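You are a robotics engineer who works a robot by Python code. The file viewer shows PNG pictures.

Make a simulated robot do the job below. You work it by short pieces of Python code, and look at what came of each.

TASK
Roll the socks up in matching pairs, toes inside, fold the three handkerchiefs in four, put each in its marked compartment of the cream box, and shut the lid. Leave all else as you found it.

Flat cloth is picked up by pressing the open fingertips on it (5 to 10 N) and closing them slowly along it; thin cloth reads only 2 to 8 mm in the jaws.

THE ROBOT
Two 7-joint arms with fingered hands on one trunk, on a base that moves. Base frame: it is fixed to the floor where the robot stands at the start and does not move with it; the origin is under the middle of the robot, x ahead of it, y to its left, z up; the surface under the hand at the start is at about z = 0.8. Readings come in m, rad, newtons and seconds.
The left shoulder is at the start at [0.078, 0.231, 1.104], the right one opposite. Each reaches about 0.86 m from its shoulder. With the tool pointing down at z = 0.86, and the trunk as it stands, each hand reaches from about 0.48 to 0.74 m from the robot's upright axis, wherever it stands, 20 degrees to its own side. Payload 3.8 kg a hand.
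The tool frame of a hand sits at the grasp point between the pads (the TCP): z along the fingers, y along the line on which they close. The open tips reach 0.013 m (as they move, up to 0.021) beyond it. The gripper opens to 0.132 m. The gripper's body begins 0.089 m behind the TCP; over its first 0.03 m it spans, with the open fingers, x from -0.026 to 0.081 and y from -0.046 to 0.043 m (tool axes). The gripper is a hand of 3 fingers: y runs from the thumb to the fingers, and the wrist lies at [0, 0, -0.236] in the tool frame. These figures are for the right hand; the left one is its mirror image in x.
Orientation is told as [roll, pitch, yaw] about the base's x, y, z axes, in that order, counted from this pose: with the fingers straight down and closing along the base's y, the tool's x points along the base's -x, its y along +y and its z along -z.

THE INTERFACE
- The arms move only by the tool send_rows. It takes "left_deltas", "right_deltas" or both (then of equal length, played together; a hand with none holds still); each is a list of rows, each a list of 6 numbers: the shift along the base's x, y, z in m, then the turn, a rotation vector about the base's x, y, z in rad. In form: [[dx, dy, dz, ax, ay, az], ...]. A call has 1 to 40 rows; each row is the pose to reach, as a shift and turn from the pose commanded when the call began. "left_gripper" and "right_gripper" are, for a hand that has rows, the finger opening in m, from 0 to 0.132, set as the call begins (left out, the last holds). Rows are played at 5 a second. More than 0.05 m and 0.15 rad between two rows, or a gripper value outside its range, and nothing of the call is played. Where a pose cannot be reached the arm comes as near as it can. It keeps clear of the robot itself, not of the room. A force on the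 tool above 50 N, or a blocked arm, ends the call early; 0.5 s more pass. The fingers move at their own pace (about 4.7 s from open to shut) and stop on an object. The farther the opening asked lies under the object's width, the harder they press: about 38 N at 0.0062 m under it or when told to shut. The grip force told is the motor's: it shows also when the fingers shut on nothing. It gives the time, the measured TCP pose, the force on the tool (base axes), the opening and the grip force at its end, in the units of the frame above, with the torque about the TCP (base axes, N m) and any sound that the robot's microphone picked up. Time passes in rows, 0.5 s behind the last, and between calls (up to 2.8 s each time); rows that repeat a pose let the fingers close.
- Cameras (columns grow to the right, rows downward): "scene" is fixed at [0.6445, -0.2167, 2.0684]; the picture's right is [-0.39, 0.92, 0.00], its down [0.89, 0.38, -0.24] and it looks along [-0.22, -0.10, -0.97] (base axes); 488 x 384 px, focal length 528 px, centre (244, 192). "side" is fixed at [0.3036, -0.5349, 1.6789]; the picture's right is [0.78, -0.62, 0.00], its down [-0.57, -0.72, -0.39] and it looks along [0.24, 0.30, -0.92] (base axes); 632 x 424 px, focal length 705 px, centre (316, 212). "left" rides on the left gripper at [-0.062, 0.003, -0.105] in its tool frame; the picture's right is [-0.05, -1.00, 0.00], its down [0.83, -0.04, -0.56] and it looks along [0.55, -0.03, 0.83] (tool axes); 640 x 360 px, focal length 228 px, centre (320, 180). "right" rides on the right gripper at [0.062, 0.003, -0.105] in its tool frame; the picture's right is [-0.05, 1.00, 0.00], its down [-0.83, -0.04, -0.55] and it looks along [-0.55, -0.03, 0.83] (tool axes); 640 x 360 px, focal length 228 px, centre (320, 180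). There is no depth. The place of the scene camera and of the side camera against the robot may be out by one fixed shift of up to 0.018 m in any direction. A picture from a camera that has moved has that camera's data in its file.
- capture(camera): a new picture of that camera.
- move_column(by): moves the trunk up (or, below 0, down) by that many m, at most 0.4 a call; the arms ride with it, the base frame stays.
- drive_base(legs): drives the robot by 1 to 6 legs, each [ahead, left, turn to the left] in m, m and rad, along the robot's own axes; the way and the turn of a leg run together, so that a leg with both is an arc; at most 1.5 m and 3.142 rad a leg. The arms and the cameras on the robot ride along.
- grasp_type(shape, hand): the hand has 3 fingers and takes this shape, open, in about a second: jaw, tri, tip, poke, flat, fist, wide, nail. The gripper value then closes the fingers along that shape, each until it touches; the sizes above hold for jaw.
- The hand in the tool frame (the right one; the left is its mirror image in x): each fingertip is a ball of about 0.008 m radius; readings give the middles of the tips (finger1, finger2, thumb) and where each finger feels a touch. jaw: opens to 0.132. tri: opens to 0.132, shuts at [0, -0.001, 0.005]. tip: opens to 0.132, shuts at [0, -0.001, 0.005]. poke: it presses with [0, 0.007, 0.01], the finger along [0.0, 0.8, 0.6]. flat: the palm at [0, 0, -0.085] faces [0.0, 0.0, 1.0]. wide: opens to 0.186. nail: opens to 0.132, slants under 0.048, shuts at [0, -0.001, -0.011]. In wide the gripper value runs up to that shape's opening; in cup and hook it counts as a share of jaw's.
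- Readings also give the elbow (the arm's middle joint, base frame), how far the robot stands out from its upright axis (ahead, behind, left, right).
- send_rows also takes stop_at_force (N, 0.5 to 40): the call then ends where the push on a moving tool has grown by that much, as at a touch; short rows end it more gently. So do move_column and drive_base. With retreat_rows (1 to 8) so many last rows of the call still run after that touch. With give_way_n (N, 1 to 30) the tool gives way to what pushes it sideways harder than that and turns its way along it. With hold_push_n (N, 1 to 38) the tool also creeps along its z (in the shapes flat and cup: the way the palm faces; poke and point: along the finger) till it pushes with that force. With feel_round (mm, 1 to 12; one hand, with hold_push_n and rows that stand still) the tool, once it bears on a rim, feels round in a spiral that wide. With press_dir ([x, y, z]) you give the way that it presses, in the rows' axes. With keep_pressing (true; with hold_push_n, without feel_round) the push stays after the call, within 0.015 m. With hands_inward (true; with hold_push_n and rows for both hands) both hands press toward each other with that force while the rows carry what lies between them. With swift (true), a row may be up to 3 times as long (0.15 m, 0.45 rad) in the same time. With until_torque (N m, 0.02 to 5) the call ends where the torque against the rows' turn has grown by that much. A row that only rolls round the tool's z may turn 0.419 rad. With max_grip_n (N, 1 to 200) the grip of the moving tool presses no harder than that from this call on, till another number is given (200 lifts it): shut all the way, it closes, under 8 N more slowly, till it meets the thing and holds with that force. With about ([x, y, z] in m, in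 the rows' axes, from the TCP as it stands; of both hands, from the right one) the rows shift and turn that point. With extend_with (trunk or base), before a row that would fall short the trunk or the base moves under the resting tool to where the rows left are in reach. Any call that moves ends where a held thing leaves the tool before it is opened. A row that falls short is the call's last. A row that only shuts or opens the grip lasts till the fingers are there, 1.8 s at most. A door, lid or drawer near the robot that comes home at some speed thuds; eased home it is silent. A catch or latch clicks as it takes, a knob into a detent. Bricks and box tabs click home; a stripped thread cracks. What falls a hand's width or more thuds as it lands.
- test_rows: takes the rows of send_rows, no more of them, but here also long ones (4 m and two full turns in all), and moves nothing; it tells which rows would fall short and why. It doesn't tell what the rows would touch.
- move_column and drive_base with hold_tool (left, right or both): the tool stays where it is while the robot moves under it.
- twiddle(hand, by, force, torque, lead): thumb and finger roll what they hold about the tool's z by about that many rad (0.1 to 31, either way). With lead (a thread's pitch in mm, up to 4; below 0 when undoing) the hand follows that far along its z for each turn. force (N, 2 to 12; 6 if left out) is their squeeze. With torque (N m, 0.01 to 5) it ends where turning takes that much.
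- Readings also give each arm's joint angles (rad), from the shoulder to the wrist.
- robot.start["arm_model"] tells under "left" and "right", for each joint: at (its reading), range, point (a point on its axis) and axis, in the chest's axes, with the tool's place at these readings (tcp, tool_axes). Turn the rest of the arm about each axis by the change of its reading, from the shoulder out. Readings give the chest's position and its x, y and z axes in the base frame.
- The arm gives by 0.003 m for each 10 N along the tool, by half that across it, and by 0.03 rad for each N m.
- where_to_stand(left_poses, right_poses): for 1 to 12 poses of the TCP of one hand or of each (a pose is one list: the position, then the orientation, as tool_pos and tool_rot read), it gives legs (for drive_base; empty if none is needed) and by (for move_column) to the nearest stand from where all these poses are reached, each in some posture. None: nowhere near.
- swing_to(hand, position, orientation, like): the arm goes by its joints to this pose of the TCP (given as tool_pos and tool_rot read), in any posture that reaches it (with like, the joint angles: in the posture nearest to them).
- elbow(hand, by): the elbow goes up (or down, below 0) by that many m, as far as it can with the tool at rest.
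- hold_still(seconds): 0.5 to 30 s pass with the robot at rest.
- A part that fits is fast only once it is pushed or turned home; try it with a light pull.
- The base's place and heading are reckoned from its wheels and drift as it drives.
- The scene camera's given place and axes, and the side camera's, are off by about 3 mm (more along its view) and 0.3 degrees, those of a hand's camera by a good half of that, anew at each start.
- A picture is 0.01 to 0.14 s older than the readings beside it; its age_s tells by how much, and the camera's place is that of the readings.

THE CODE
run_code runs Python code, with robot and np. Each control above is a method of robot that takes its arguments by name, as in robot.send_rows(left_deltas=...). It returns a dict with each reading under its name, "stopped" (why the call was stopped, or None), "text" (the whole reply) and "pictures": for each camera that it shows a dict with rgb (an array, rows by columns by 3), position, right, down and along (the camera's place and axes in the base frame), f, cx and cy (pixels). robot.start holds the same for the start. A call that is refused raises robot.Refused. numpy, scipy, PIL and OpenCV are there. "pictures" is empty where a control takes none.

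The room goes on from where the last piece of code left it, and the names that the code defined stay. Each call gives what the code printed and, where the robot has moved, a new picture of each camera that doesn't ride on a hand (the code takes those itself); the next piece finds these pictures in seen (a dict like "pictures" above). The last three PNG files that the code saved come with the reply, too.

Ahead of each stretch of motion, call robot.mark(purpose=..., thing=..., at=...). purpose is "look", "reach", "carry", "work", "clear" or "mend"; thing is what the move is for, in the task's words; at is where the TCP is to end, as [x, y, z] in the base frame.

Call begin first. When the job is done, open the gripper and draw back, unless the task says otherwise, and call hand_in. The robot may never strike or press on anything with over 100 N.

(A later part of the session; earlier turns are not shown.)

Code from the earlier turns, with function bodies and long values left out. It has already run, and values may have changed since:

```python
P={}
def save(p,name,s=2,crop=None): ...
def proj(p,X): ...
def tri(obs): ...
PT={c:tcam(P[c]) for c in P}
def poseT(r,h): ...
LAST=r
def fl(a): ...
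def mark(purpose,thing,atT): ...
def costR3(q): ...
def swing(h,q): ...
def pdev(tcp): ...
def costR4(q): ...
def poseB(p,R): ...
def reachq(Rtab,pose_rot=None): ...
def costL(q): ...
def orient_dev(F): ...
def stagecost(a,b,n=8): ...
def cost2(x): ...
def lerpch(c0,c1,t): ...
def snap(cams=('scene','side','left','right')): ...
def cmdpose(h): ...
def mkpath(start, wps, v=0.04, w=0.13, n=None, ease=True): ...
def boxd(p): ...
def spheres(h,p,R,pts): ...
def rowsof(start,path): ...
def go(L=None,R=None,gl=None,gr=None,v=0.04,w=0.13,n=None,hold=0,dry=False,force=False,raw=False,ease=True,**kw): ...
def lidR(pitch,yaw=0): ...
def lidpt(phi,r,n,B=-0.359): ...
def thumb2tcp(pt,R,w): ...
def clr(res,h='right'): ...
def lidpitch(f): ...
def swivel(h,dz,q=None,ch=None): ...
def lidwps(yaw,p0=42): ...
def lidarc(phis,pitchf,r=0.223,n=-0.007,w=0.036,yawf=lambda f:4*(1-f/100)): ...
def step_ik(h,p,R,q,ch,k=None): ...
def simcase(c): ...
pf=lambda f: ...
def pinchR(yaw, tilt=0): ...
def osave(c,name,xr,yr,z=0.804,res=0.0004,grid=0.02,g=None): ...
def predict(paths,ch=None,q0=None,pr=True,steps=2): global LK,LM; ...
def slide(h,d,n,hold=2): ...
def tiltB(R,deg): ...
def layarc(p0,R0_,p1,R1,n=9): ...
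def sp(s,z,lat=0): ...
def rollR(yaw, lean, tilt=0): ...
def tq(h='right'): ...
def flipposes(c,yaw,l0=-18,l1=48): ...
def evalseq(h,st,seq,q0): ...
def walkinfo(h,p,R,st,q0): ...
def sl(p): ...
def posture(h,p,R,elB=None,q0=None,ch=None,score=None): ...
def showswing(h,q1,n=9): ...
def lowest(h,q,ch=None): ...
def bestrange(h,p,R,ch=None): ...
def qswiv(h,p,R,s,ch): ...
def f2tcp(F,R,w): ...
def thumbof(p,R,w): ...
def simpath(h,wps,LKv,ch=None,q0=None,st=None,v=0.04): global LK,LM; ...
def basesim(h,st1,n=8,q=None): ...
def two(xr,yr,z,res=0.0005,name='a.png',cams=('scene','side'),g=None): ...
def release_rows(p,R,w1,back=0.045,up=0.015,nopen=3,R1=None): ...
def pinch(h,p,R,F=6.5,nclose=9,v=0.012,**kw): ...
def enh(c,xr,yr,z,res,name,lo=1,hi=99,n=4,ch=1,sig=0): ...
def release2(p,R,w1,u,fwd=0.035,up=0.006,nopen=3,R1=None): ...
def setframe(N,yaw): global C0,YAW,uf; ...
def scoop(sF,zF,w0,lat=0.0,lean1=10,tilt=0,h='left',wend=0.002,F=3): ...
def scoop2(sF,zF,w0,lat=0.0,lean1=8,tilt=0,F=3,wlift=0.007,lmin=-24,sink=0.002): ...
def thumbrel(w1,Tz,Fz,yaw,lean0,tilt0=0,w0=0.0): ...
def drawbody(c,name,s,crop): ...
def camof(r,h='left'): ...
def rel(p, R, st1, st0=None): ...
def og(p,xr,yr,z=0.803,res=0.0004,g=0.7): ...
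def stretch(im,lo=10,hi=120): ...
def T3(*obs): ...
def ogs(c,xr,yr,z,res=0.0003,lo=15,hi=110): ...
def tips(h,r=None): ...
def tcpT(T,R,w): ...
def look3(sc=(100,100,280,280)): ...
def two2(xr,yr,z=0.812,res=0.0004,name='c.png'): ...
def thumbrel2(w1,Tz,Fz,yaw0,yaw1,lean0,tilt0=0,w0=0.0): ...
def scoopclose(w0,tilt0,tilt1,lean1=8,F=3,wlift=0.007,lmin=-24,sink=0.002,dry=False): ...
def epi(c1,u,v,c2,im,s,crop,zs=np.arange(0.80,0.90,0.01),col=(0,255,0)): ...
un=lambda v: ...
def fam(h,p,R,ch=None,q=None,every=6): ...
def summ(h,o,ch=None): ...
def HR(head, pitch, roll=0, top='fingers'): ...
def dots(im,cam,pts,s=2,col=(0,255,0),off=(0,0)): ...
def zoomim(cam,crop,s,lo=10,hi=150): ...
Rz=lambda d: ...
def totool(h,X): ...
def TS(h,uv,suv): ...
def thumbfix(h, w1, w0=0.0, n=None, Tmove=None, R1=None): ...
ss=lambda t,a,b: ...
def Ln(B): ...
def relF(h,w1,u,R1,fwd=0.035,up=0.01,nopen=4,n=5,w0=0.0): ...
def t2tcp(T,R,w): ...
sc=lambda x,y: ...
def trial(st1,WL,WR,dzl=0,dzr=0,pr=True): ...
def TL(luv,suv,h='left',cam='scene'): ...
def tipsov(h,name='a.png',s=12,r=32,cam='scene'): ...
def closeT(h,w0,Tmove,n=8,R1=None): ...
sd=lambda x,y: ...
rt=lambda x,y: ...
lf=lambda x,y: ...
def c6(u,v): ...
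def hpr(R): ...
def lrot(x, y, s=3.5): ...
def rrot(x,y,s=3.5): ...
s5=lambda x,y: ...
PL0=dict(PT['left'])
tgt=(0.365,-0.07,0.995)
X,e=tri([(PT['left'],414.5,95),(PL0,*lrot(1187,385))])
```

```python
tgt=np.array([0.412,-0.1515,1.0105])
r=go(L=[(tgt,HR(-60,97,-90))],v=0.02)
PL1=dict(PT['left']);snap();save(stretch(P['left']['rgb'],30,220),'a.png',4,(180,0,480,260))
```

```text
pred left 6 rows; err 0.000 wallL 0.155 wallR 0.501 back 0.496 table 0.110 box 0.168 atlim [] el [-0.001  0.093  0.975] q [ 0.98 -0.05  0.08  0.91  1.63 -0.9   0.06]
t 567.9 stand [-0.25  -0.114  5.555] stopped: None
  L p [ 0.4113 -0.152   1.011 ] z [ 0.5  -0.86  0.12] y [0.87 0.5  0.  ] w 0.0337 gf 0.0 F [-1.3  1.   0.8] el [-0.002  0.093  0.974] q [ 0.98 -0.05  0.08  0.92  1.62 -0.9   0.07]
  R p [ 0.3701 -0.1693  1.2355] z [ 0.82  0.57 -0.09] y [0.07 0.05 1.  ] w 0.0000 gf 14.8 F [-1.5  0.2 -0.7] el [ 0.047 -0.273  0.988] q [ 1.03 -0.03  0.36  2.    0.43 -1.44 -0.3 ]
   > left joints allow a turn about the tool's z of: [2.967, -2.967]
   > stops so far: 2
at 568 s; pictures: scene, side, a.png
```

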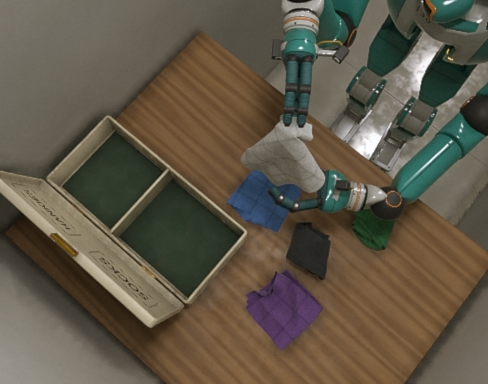

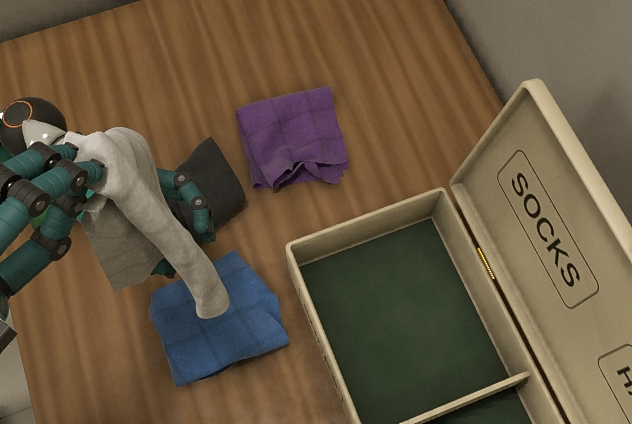

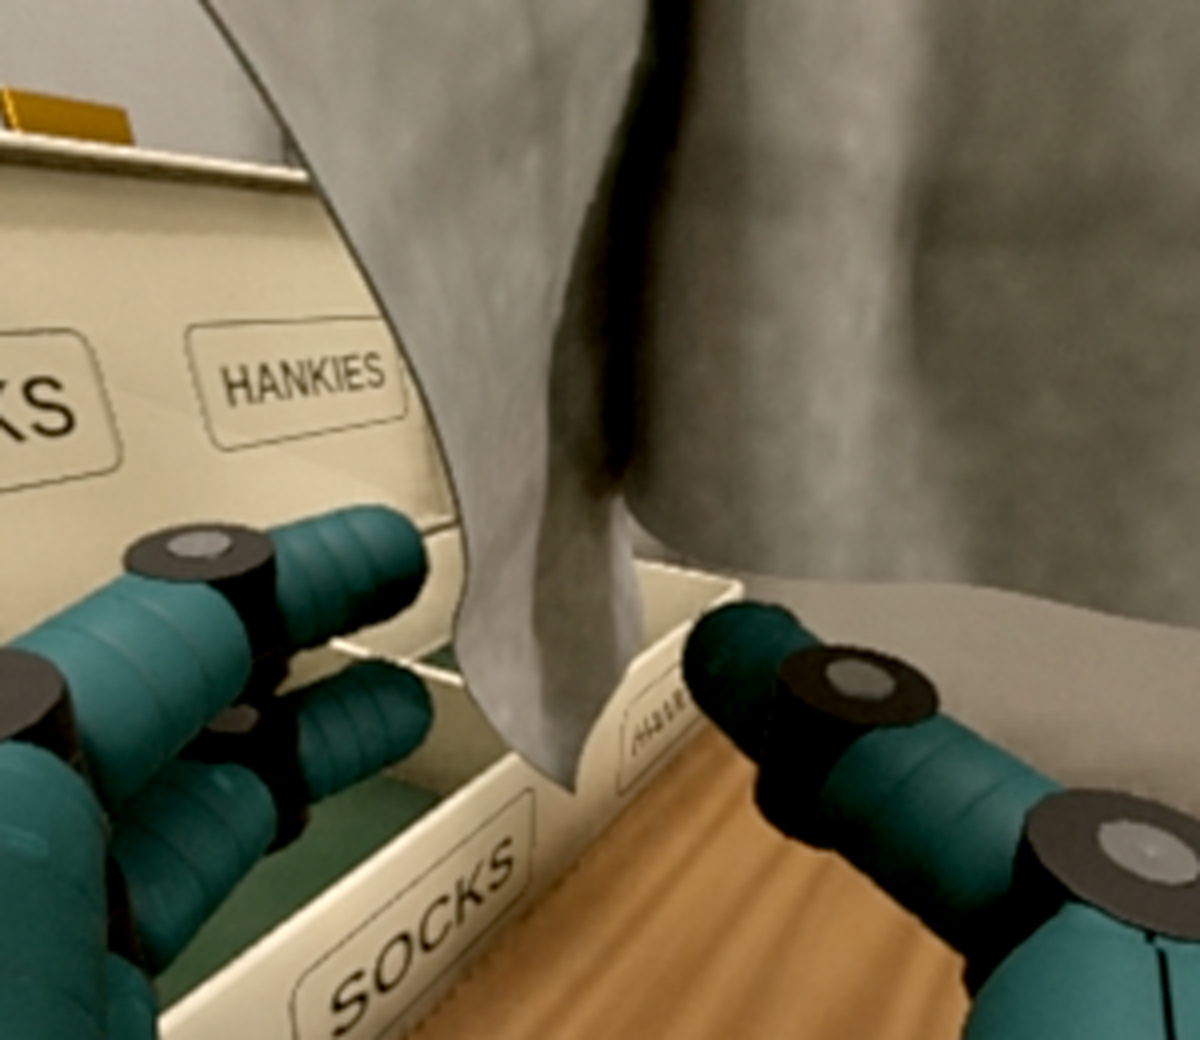

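```python
uv=(180+572/4-0.4,793/4-0.4)
X,e=tri([(PT['left'],*uv),(PL1,320.6,131)]);print(X,e,totool('left',X))
X,e=tri([(PT['left'],*uv),(PL0,*lrot(920,665))]);print(X,e,totool('left',X))
X,e=tri([(PT['left'],*uv),(PL1,320.6,131),(PL0,*lrot(920,665))]);print(X,e,totool('left',X))
```

```text
[ 0.41063185 -0.1554418   0.98992135] [array([-1., -0.]), array([ 0.7, -0. ])] [ 0.0212 -0.0024  0.0001]
[ 0.40815633 -0.15383271  0.99286337] [array([ 1.6, -1.9]), array([1.4, 1. ])] [ 0.018  -0.0037 -0.0021]
[ 0.40933107 -0.15415187  0.99183654] [array([ 0. , -1.2]), array([ 1.3, -1.6]), array([2.6, 1.2])] [ 0.0191 -0.0029 -0.0014]
at 568 s; pictures: none, as the robot has not moved
```

```python
r=go(L=[(cmdpose('left')[0]+np.array([-0.002,0.001,0.001]),HR(-60,97,-90))],gl=0.0,n=8,max_grip_n=15);print(tips('left'))
snap();save(stretch(P['left']['rgb'],30,220),'a.png',4,(180,0,480,260))
```

```text
pred left 8 rows; err 0.000 wallL 0.189 wallR 0.501 back 0.496 table 0.125 box 0.168 atlim [] el [-0.003  0.093  0.973] q [ 0.98 -0.05  0.08  0.93  1.62 -0.9   0.07]
t 570.8 stand [-0.25  -0.114  5.555] stopped: None
  L p [ 0.41   -0.1505  1.0117] z [ 0.5  -0.86  0.12] y [ 0.87  0.5  -0.01] w 0.0000 gf 14.9 F [-1.5  0.7  0.6] el [-0.003  0.094  0.972] q [ 0.97 -0.04  0.08  0.93  1.61 -0.9   0.09]
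  R p [ 0.3701 -0.1693  1.2356] z [ 0.82  0.57 -0.09] y [0.07 0.05 1.  ] w 0.0000 gf 15.2 F [-1.4  0.1 -0.7] el [ 0.047 -0.273  0.988] q [ 1.03 -0.03  0.36  2.    0.43 -1.44 -0.3 ]
   > left joints allow a turn about the tool's z of: [2.967, -2.967]
   > stops so far: 2
['left_fingertips: [[-0.0114, 0.0051, 0.004], [0.0121, 0.0036, 0.0052], [0.0007, -0.0053, 0.0036]]']
at 571 s; pictures: scene, side, a.png
```

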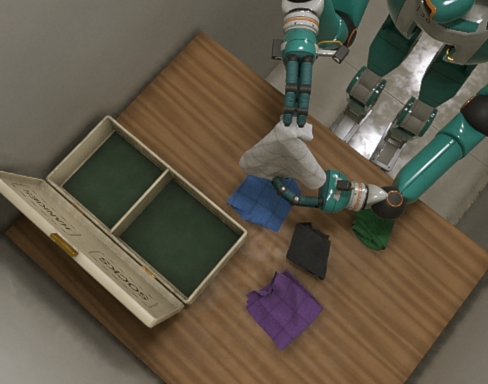

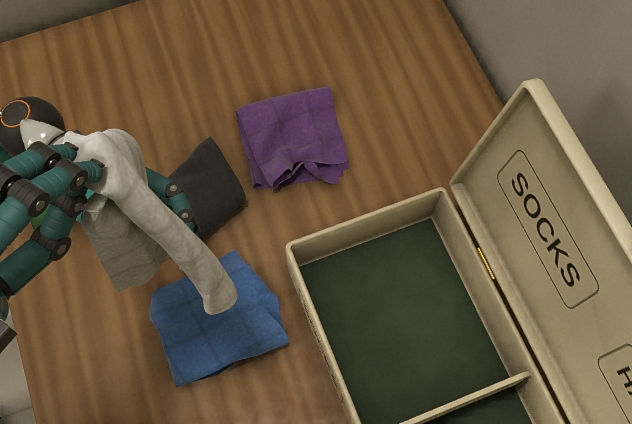

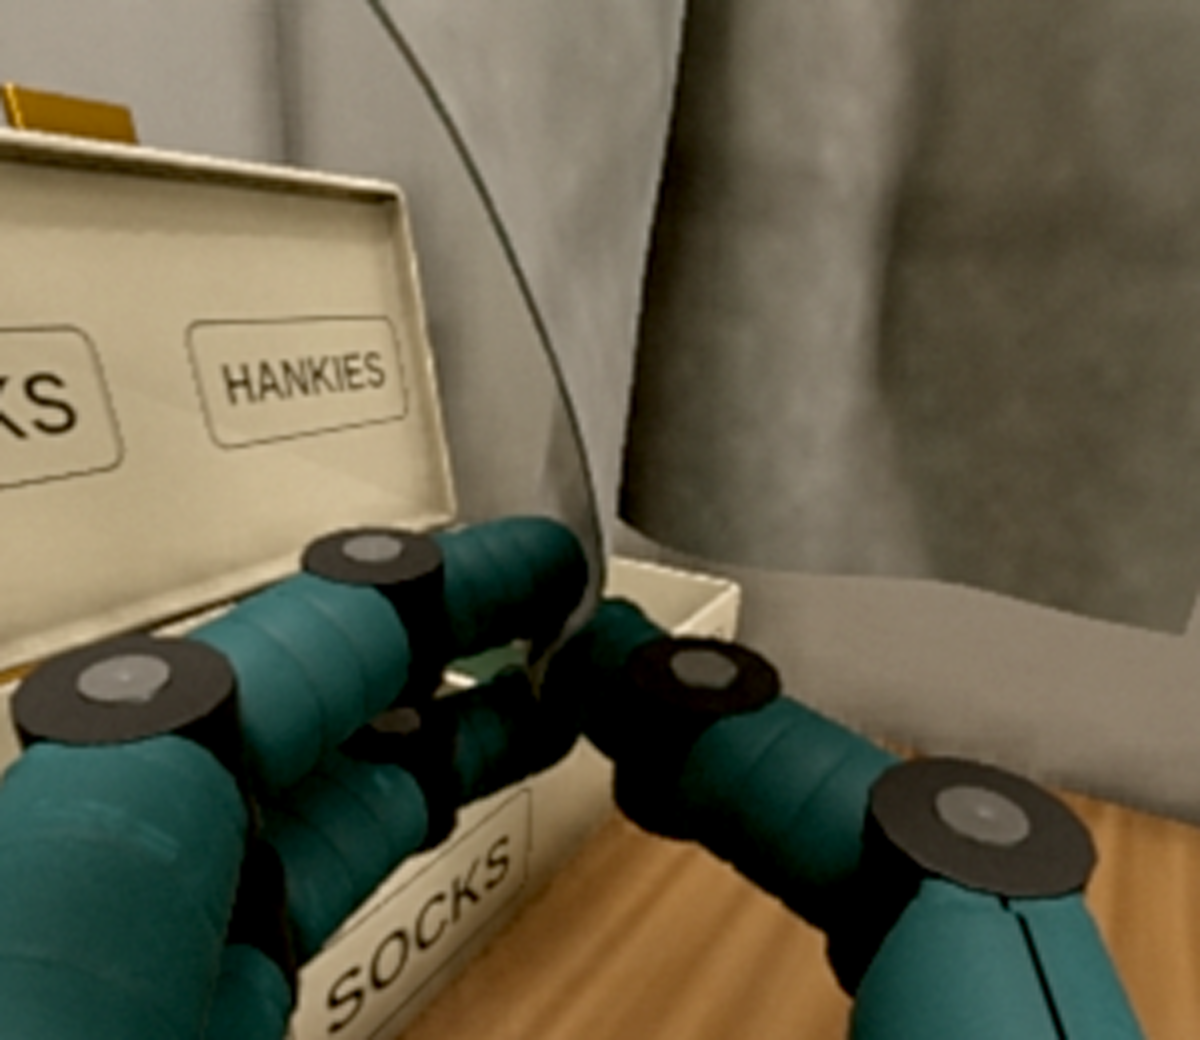

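```python
WL=[((0.395,-0.08,1.09),HR(-54,86,-50)),((0.375,-0.075,1.18),HR(-46,75,-15)),((0.37,-0.09,1.235),HR(-42,70,0))]
WR=[((0.365,-0.235,1.19),HR(38,80,25)),((0.355,-0.245,1.12),HR(42,76,60)),((0.345,-0.21,1.06),HR(45,72,90))]
res=go(L=WL,R=WR,v=0.025,w=0.11,dry=True)
sl,sr=cmdpose('left'),cmdpose('right');N=len(res['left'])
pl=mkpath(sl,WL,0.025,0.11,N);pr=mkpath(sr,WR,0.025,0.11,N)
print([round(float(np.linalg.norm(a[0]-b[0])),3) for a,b in zip(pl,pr)])
```

```text
pred left 16 rows; err 0.000 wallL 0.079 wallR 0.510 back 0.499 table 0.130 box 0.178 atlim [] el [0.058 0.206 1.101] q [ 1.32  0.43 -0.3   1.62  0.91 -1.21  0.13]
 pred right 16 rows; err 0.000 wallL 0.496 wallR 0.152 back 0.573 table 0.151 box 0.277 atlim [] el [-0.003 -0.206  0.969] q [ 0.98 -0.33  0.86  1.98  0.43 -1.77  0.62]
 pred arms apart 0.191
   alt right elbow B range -0.285 -0.238 end [-0.008 -0.242  0.945] ok True
[0.221, 0.21, 0.204, 0.2, 0.195, 0.188, 0.181, 0.175, 0.171, 0.171, 0.174, 0.178, 0.184, 0.193, 0.205, 0.214]
at 571 s; pictures: scene, side
```

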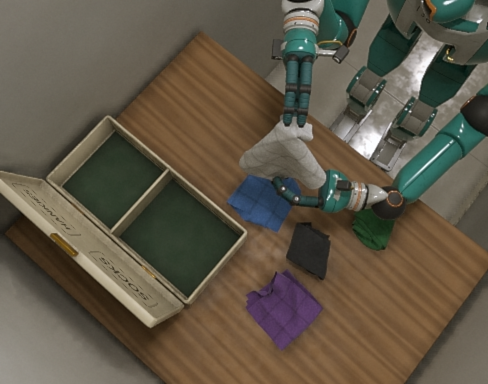

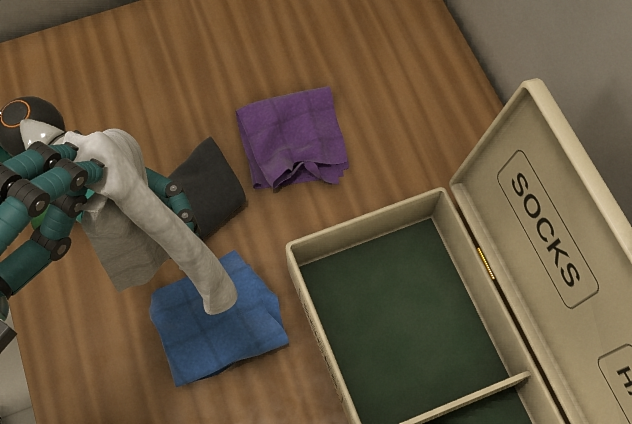

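```python
for WR in ([((0.365,-0.235,1.19),HR(38,80,25)),((0.355,-0.245,1.12),HR(42,76,60)),((0.345,-0.21,1.06),HR(45,72,90))],
           [((0.37,-0.235,1.19),HR(42,85,15)),((0.365,-0.25,1.12),HR(48,85,45)),((0.36,-0.215,1.06),HR(52,85,90))],
           [((0.375,-0.24,1.19),HR(45,88,0)),((0.37,-0.255,1.12),HR(52,88,30)),((0.36,-0.22,1.06),HR(55,88,90))]):
    ok,o=simpath('right',WR,0.0);print(ok,summ('right',o))
    W2=[((0.325,-0.24,1.02),HR(48,88,90)),((0.39,-0.15,1.03),HR(45,82,90)),((0.39,-0.25,1.15),HR(50,72,40)),((0.37,-0.30,1.15),HR(52,60,0))]
    ok,o=simpath('right',WR+W2,0.0);print('   ',ok,summ('right',o))
```

```text
True err 0.0002 elB -0.285..-0.206 sw -39 q2min -0.33 q4 1.98..2.01 q6 -1.78..-1.47 q7 -0.27..0.62 qend [ 0.98 -0.33  0.86  1.98  0.43 -1.77  0.62]
    True err 0.0002 elB -0.402..-0.197 sw -5 q2min -0.38 q4 1.64..2.01 q6 -1.88..-1.41 q7 -0.53..0.58 qend [ 1.06  0.39  0.53  1.65  0.9  -1.88 -0.53]
True err 0.0001 elB -0.302..-0.237 sw -37 q2min -0.24 q4 1.81..2.00 q6 -1.67..-1.46 q7 -0.30..0.51 qend [ 0.93 -0.24  0.91  1.81  0.78 -1.67  0.51]
    True err 0.0002 elB -0.403..-0.199 sw -4 q2min -0.38 q4 1.64..2.00 q6 -1.88..-1.41 q7 -0.53..0.50 qend [ 1.06  0.39  0.52  1.65  0.9  -1.88 -0.53]
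True err 0.0002 elB -0.330..-0.261 sw -33 q2min -0.17 q4 1.74..1.99 q6 -1.63..-1.44 q7 -0.55..0.51 qend [ 0.88 -0.17  0.86  1.74  0.92 -1.63  0.51]
    True err 0.0002 elB -0.410..-0.207 sw -2 q2min -0.36 q4 1.64..1.99 q6 -1.86..-1.39 q7 -0.54..0.50 qend [ 1.05  0.41  0.5   1.65  0.93 -1.86 -0.51]
at 571 s; pictures: scene, side
```

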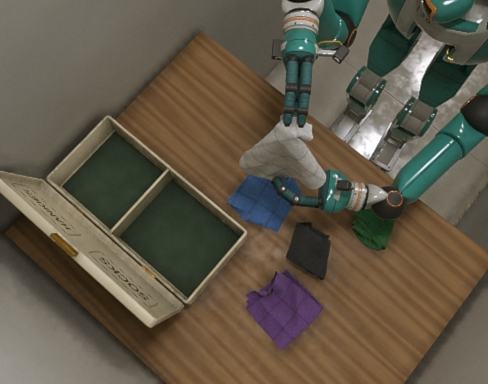

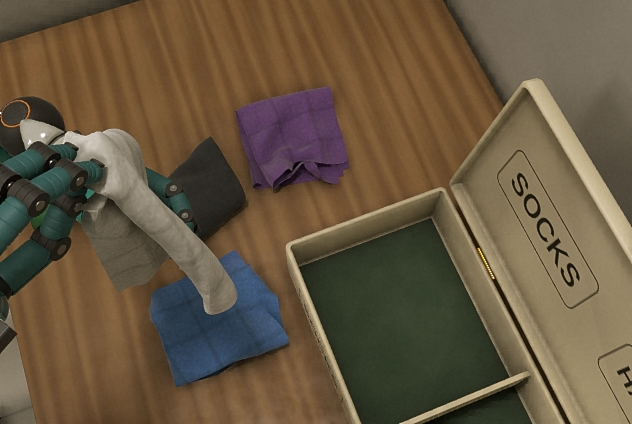

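```python
WL=[((0.395,-0.09,1.09),HR(-54,86,-50)),((0.375,-0.095,1.18),HR(-46,75,-15)),((0.37,-0.12,1.235),HR(-42,70,0))]
WR=[((0.37,-0.245,1.19),HR(42,85,15)),((0.365,-0.275,1.12),HR(48,84,45)),((0.355,-0.245,1.06),HR(50,80,90))]
mark('work','white handkerchief',WL[-1][0])
r=go(L=WL,R=WR,v=0.025,w=0.12);print(tips('left'),tips('right'))
snap();save(P['side'],'a.png',2);save(stretch(P['right']['rgb'],20,200),'b.png',2);save(stretch(P['left']['rgb'],20,200),'c.png',2)
```

```text
pred left 16 rows; err 0.000 wallL 0.093 wallR 0.484 back 0.499 table 0.130 box 0.178 atlim [] el [0.063 0.186 1.104] q [ 1.35  0.38 -0.33  1.59  0.85 -1.2   0.16]
 pred right 16 rows; err 0.000 wallL 0.529 wallR 0.100 back 0.562 table 0.143 box 0.256 atlim [] el [ 0.009 -0.253  0.954] q [ 0.93 -0.19  0.92  1.85  0.72 -1.74  0.57]
 pred arms apart 0.202
t 575.0 stand [-0.25  -0.114  5.555] stopped: None
  L p [ 0.3704 -0.1197  1.2343] z [ 0.7  -0.63 -0.34] y [ 0.25 -0.23  0.94] w 0.0000 gf 14.8 F [-0.7 -0.1 -0.1] el [0.063 0.187 1.104] q [ 1.35  0.38 -0.34  1.59  0.86 -1.2   0.15]
  R p [ 0.3548 -0.2452  1.0597] z [ 0.63  0.76 -0.17] y [ 0.77 -0.64  0.  ] w 0.0000 gf 15.0 F [-0.8 -0.1 -0.6] el [ 0.005 -0.265  0.947] q [ 0.89 -0.15  0.86  1.85  0.77 -1.71  0.61]
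   > left joints allow a turn about the tool's z of: [6.283, -3.491]
   > right joints allow a turn about the tool's z of: [2.967, -4.014]
   > stops so far: 2
['left_fingertips: [[-0.0114, 0.0051, 0.004], [0.0121, 0.0036, 0.0052], [0.0, -0.0042, 0.0037]]'] ['right_fingertips: [[0.012, 0.001, 0.0051], [-0.0122, 0.0013, 0.005], [-0.0005, -0.0101, 0.0041]]']
at 576 s; pictures: scene, side, a.png, b.png, c.png
```

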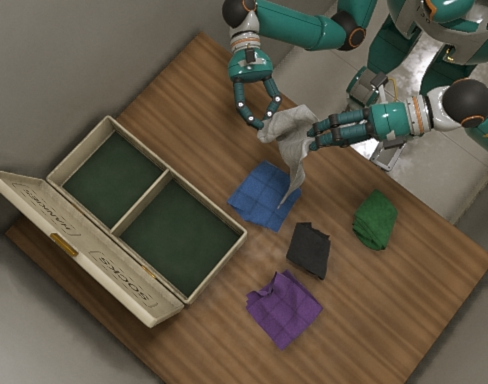

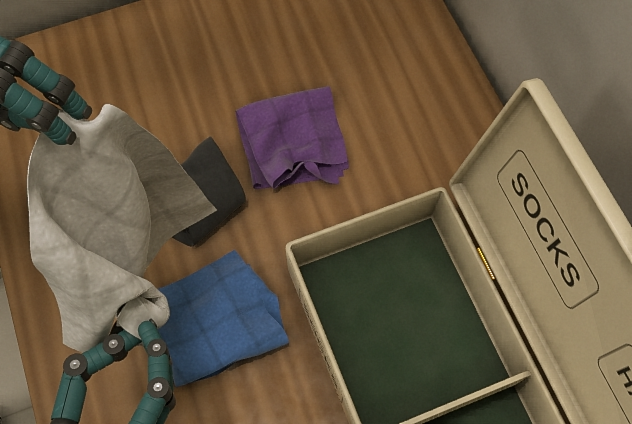

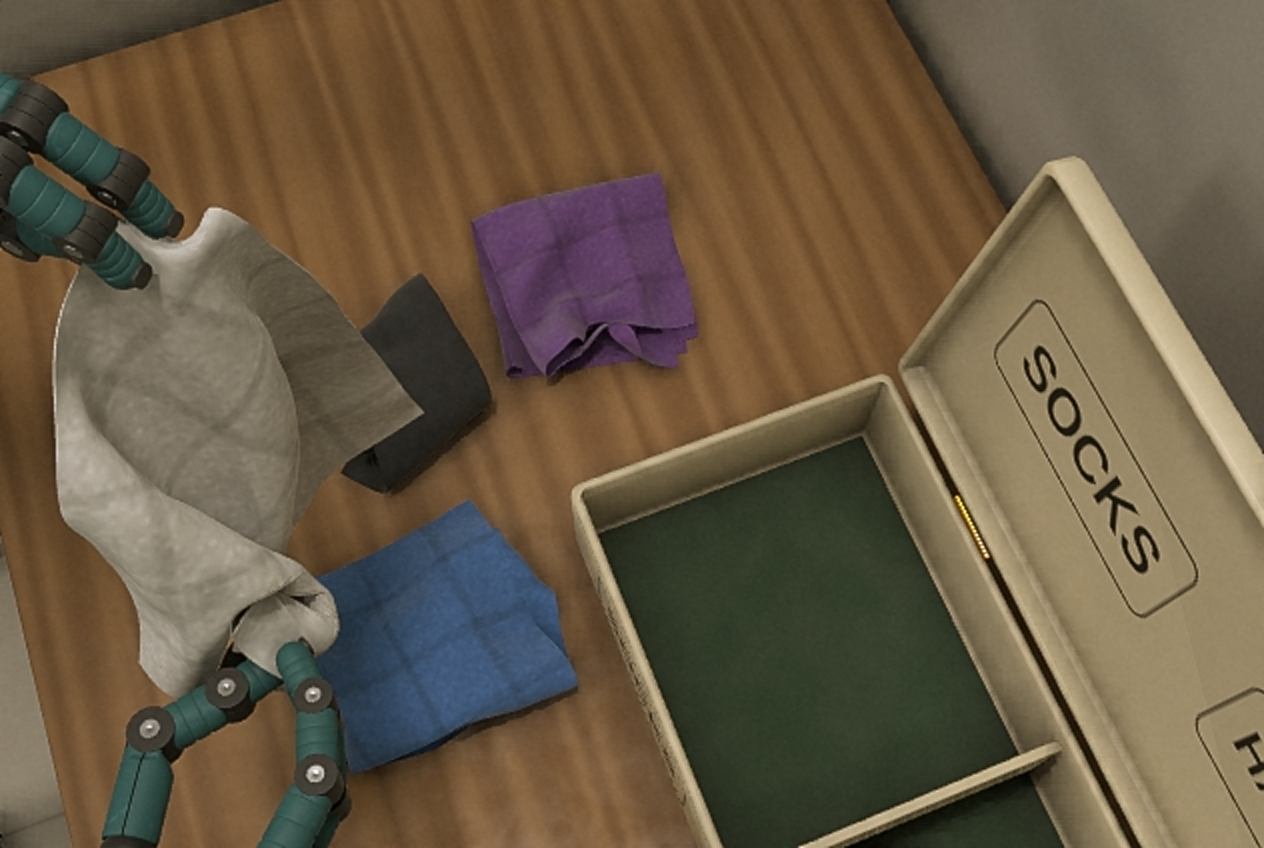

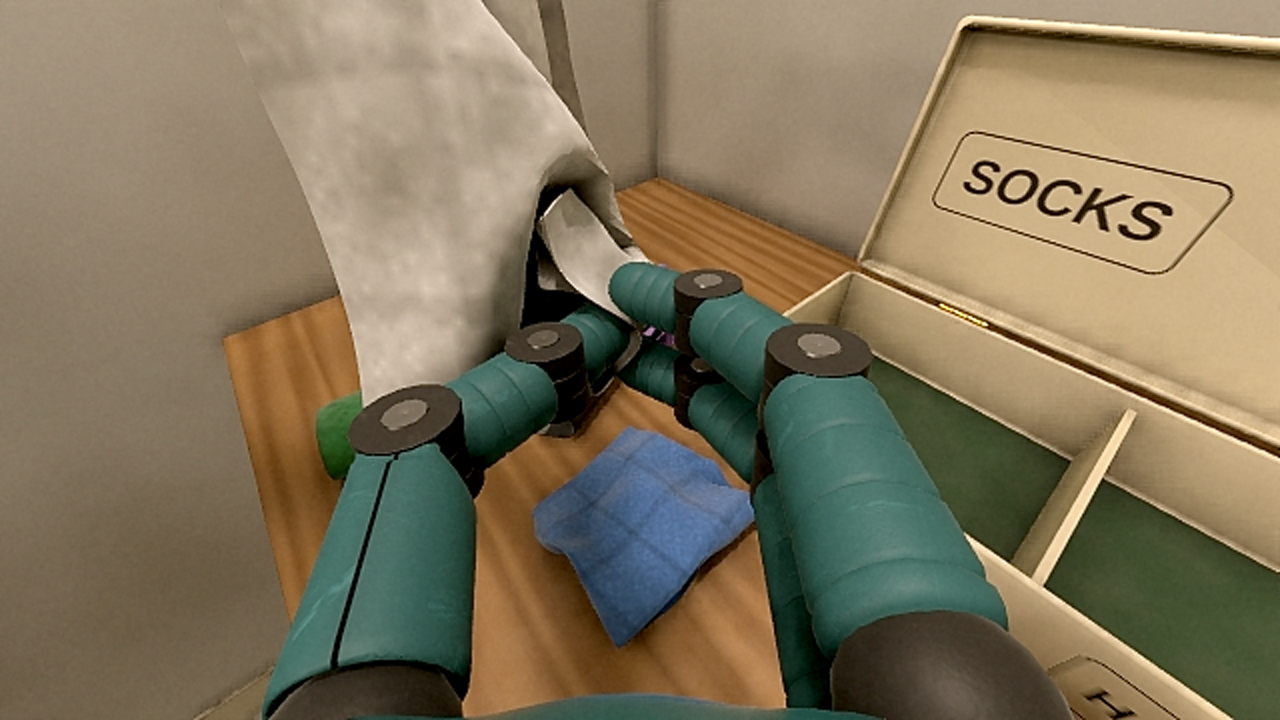

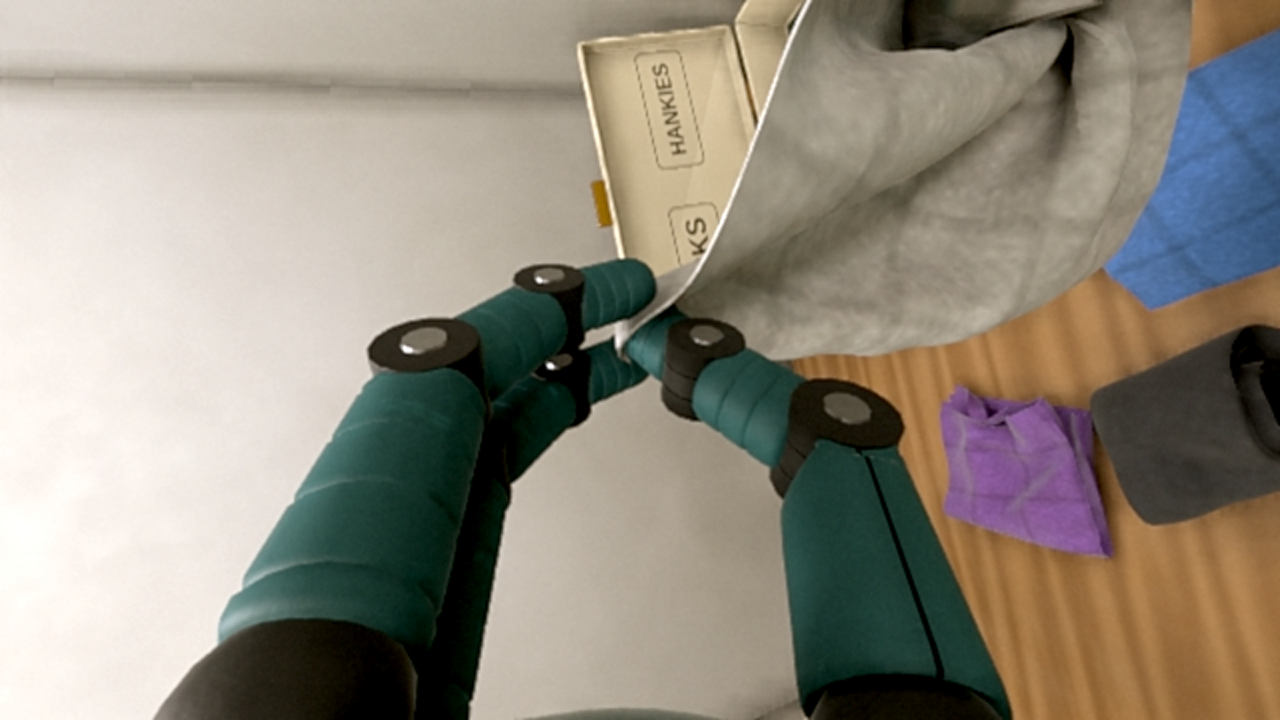

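```python
p,R=cmdpose('right');tg=np.array([0.338,-0.27,1.015]);R1=HR(50,86,90)
rows=[(p,R)]*3+mkpath((p,R),[(tg,R1)],0.012,0.1)+[(tg,R1)]*2
mark('clear','white handkerchief',tg)
r=go(R=rows,raw=True,gr=0.036)
snap();save(P['side'],'a.png',2);save(stretch(P['right']['rgb'],20,200),'b.png',2);save(stretch(P['left']['rgb'],20,200),'c.png',2)
```

```text
pred right 11 rows; err 0.000 wallL 0.555 wallR 0.099 back 0.568 table 0.147 box 0.240 atlim [] el [-0.024 -0.268  0.923] q [ 0.79 -0.19  0.95  1.82  0.93 -1.67  0.45]
   alt right elbow B range -0.282 -0.266 end [-0.031 -0.282  0.914] ok True
t 579.6 stand [-0.25  -0.114  5.555] stopped: None
  L p [ 0.3703 -0.1197  1.2343] z [ 0.7  -0.63 -0.34] y [ 0.25 -0.23  0.94] w 0.0000 gf 15.0 F [-0.7  0.1  0.3] el [0.063 0.186 1.104] q [ 1.35  0.38 -0.33  1.59  0.86 -1.2   0.15]
  R p [ 0.3379 -0.2704  1.0153] z [ 0.64  0.76 -0.07] y [ 0.76 -0.64  0.  ] w 0.0364 gf 0.1 F [-0.8 -0.4 -0.5] el [-0.03  -0.279  0.916] q [ 0.74 -0.16  0.89  1.82  0.96 -1.63  0.48]
   > left_mean force: [-0.57, 0.32, 0.12]
   > right_mean force: [-0.97, 0.02, -0.56]
   > right joints allow a turn about the tool's z of: [2.967, -3.665]
   > stops so far: 2
at 581 s; pictures: scene, side, a.png, b.png, c.png
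```

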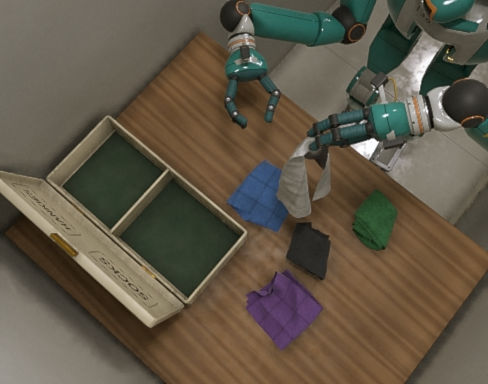

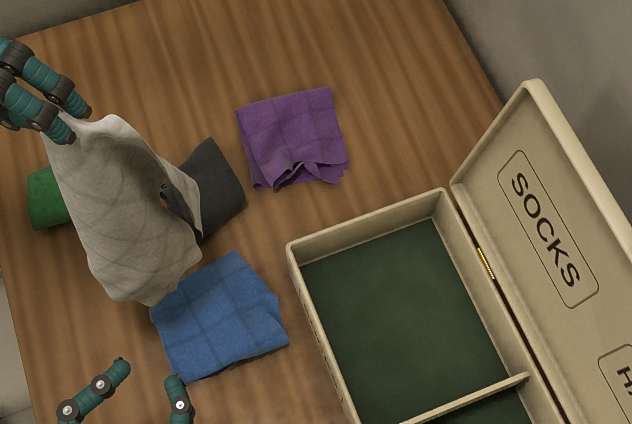

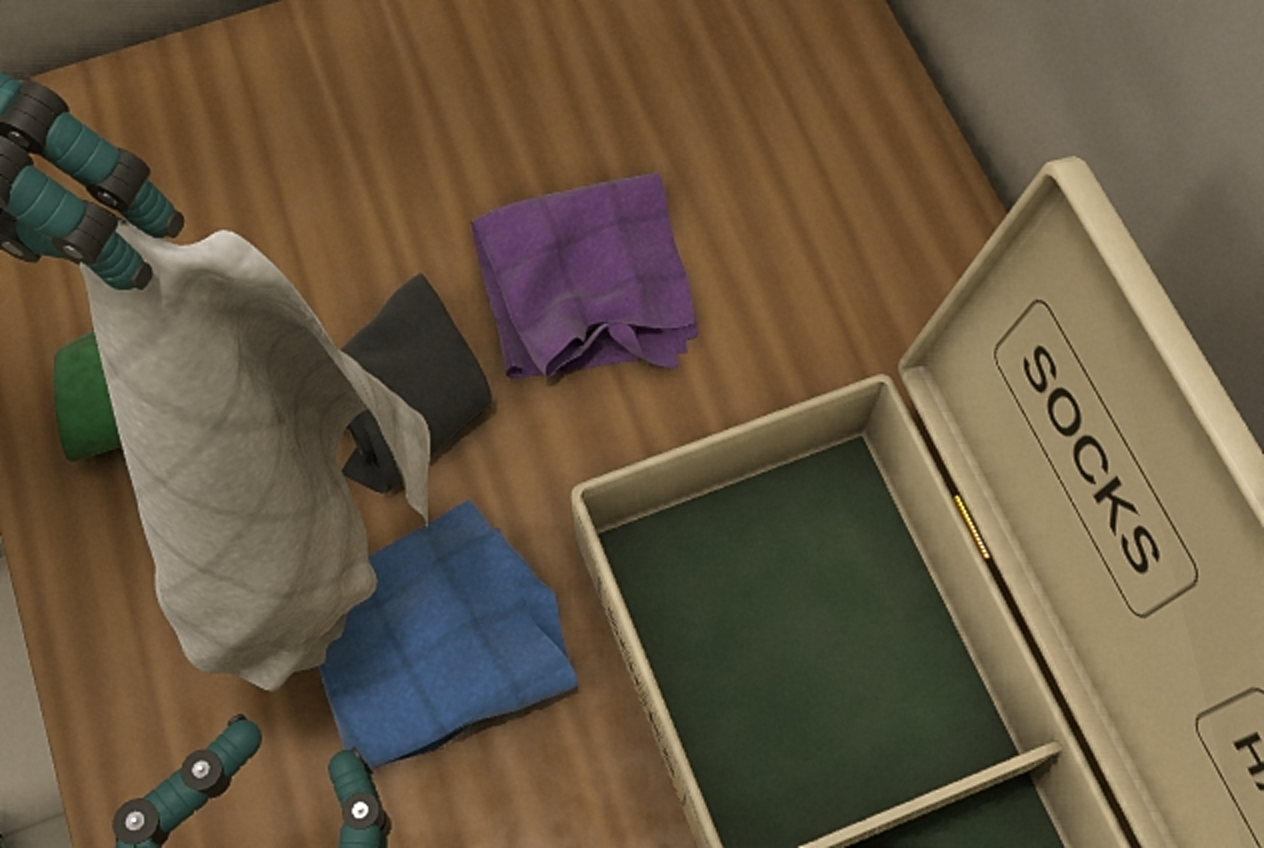

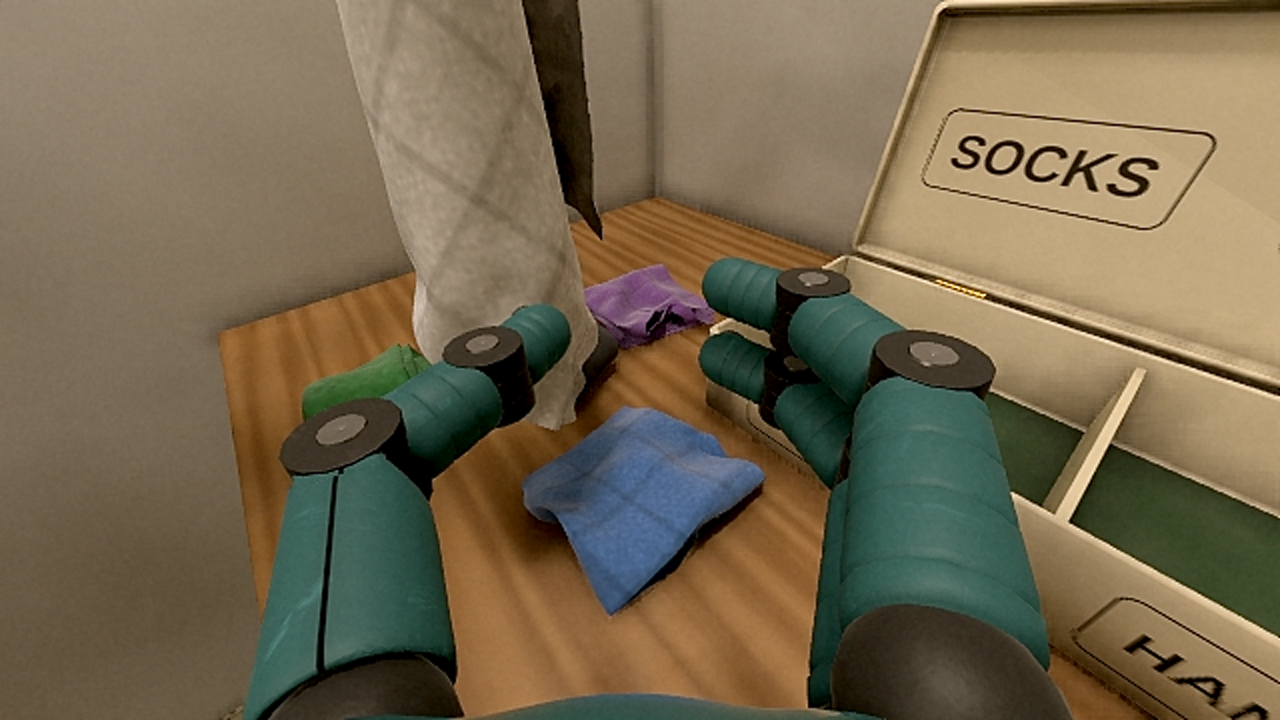

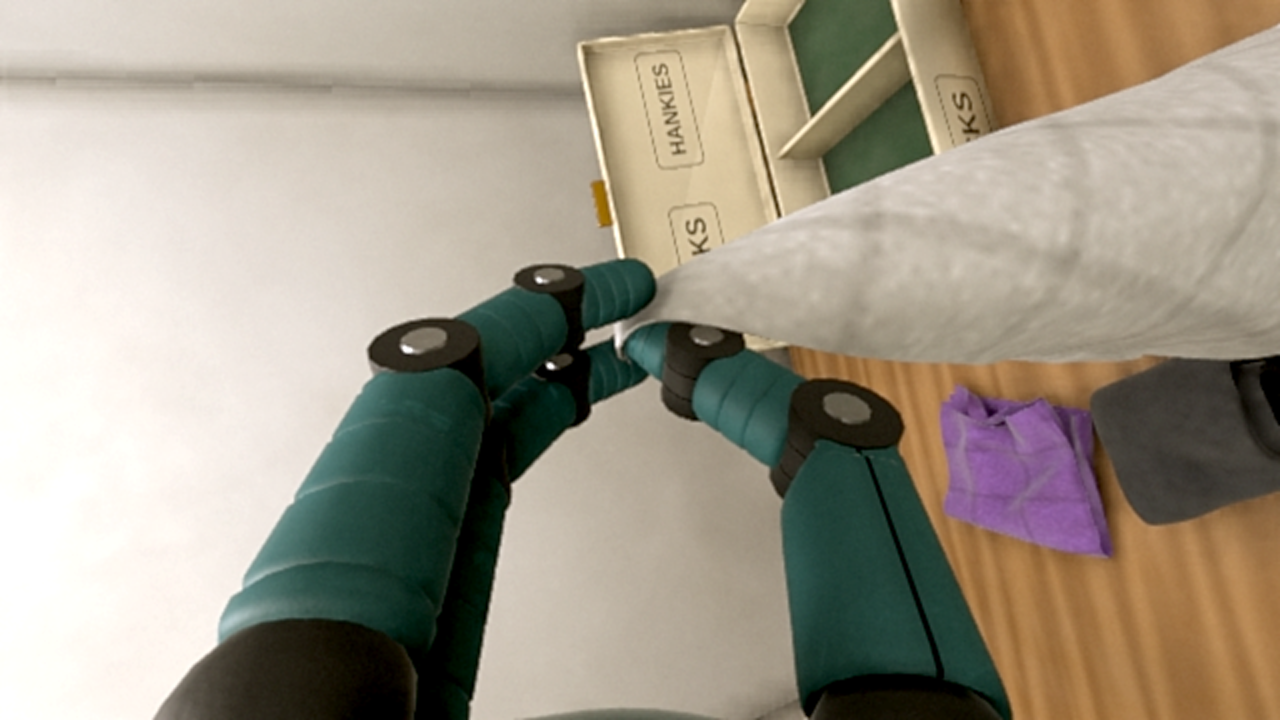

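```python
snap();save(P['side'],'a.png',2);save(stretch(P['right']['rgb'],20,200),'b.png',2);save(stretch(P['scene']['rgb'],10,170),'c.png',7,(220,90,370,250))
```

```text
at 584 s; pictures: a.png, b.png, c.png
```

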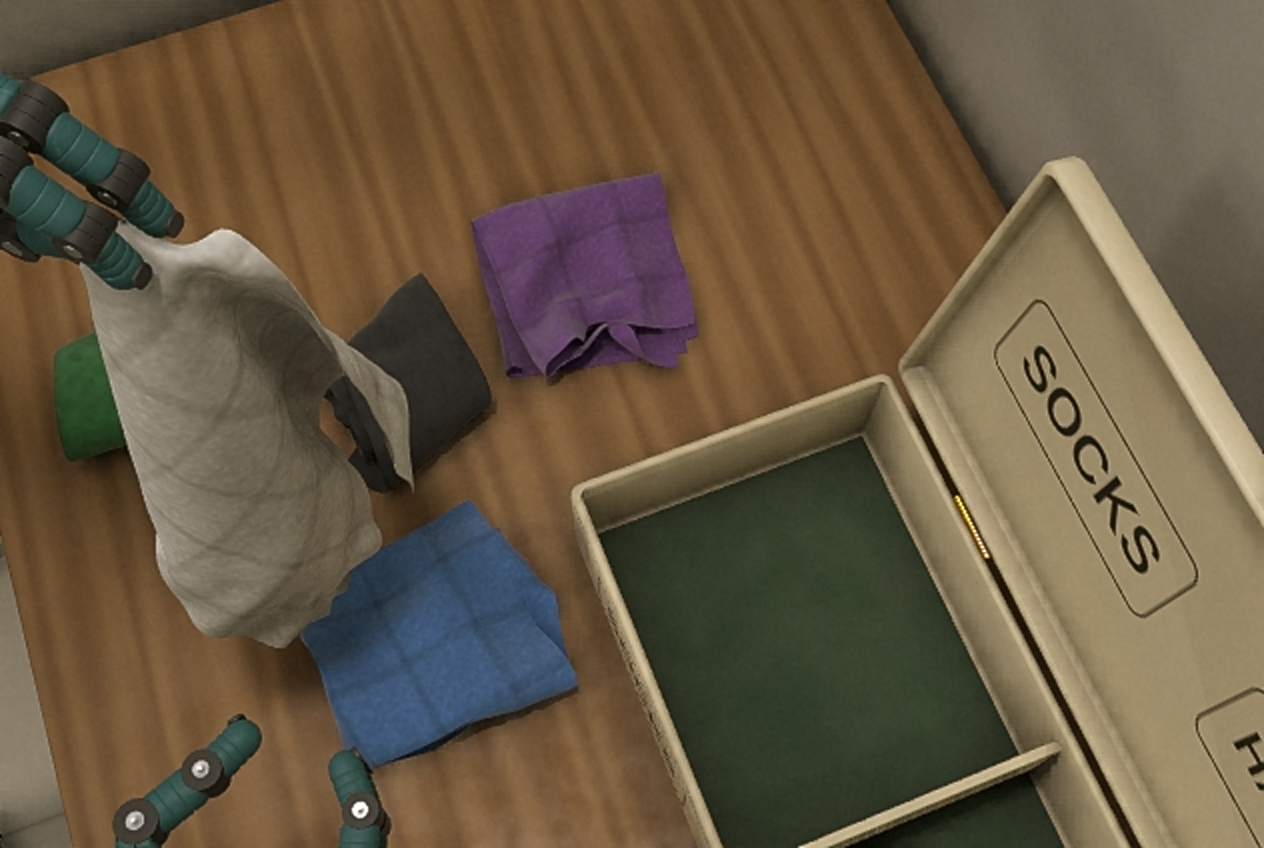

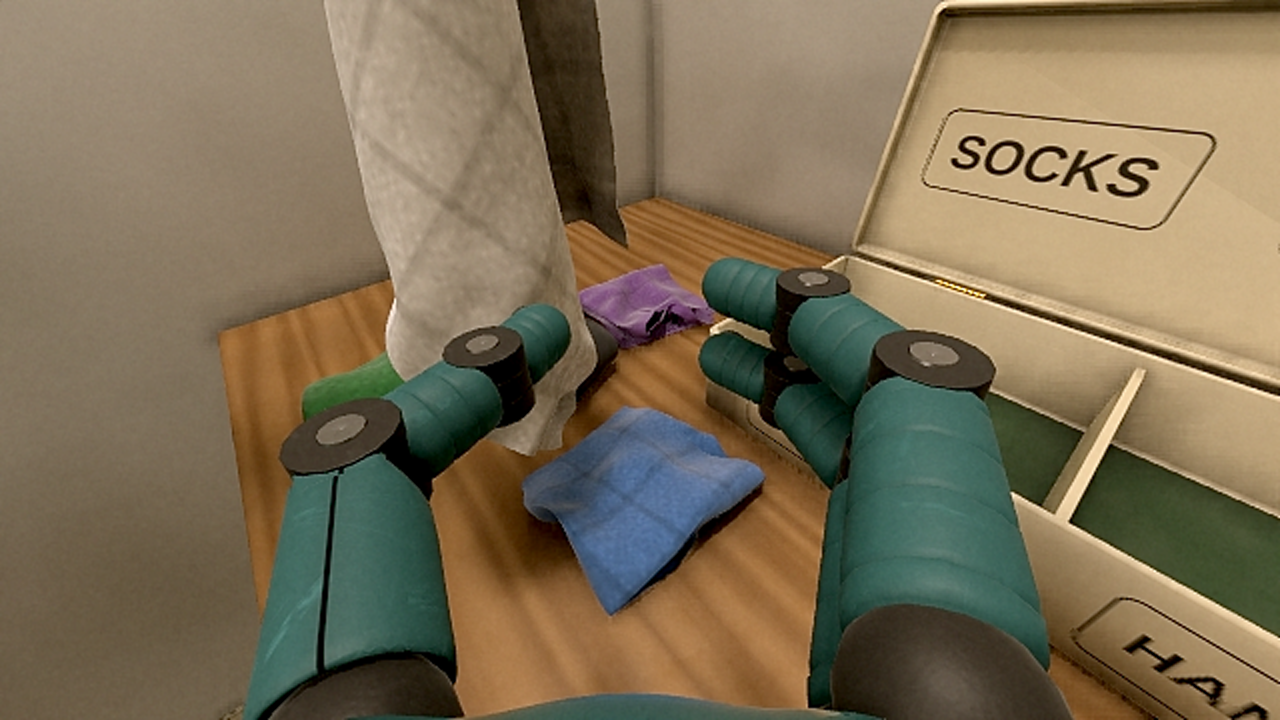

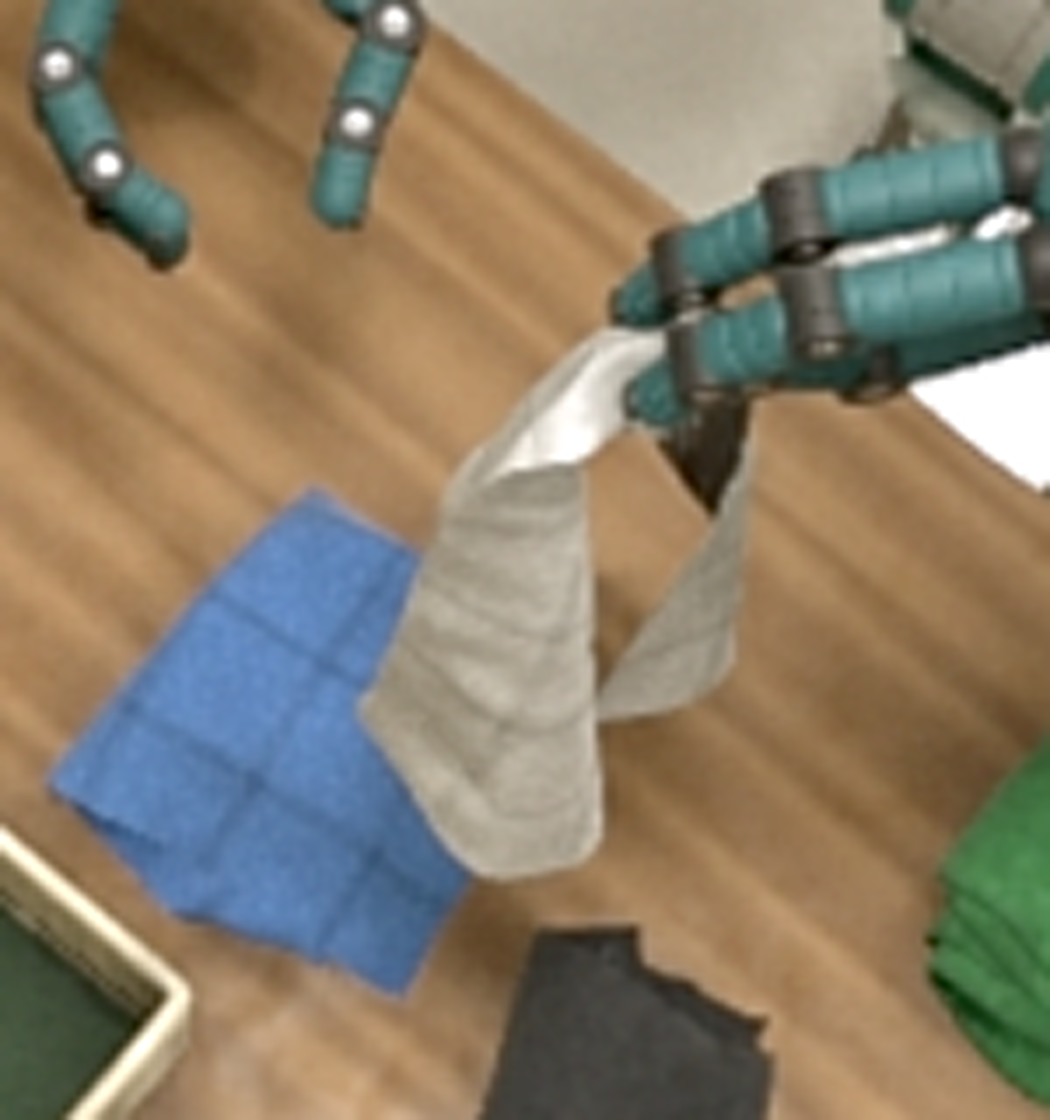

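```python
snap();save(P['side'],'a.png',5,(100,130,240,340));save(stretch(P['right']['rgb'],10,160),'b.png',4,(160,0,400,250));save(stretch(P['scene']['rgb'],10,170),'c.png',10,(255,125,345,225))
print([proj(PT['side'],poseT(LAST,'right')[0]+poseT(LAST,'right')[1]@np.array(t)).round(1) for t in LAST['right_fingertips']])
```

```text
[array([172.3, 388.7]), array([176.2, 394.3]), array([121.7, 374.9])]
at 586 s; pictures: a.png, b.png, c.png
```

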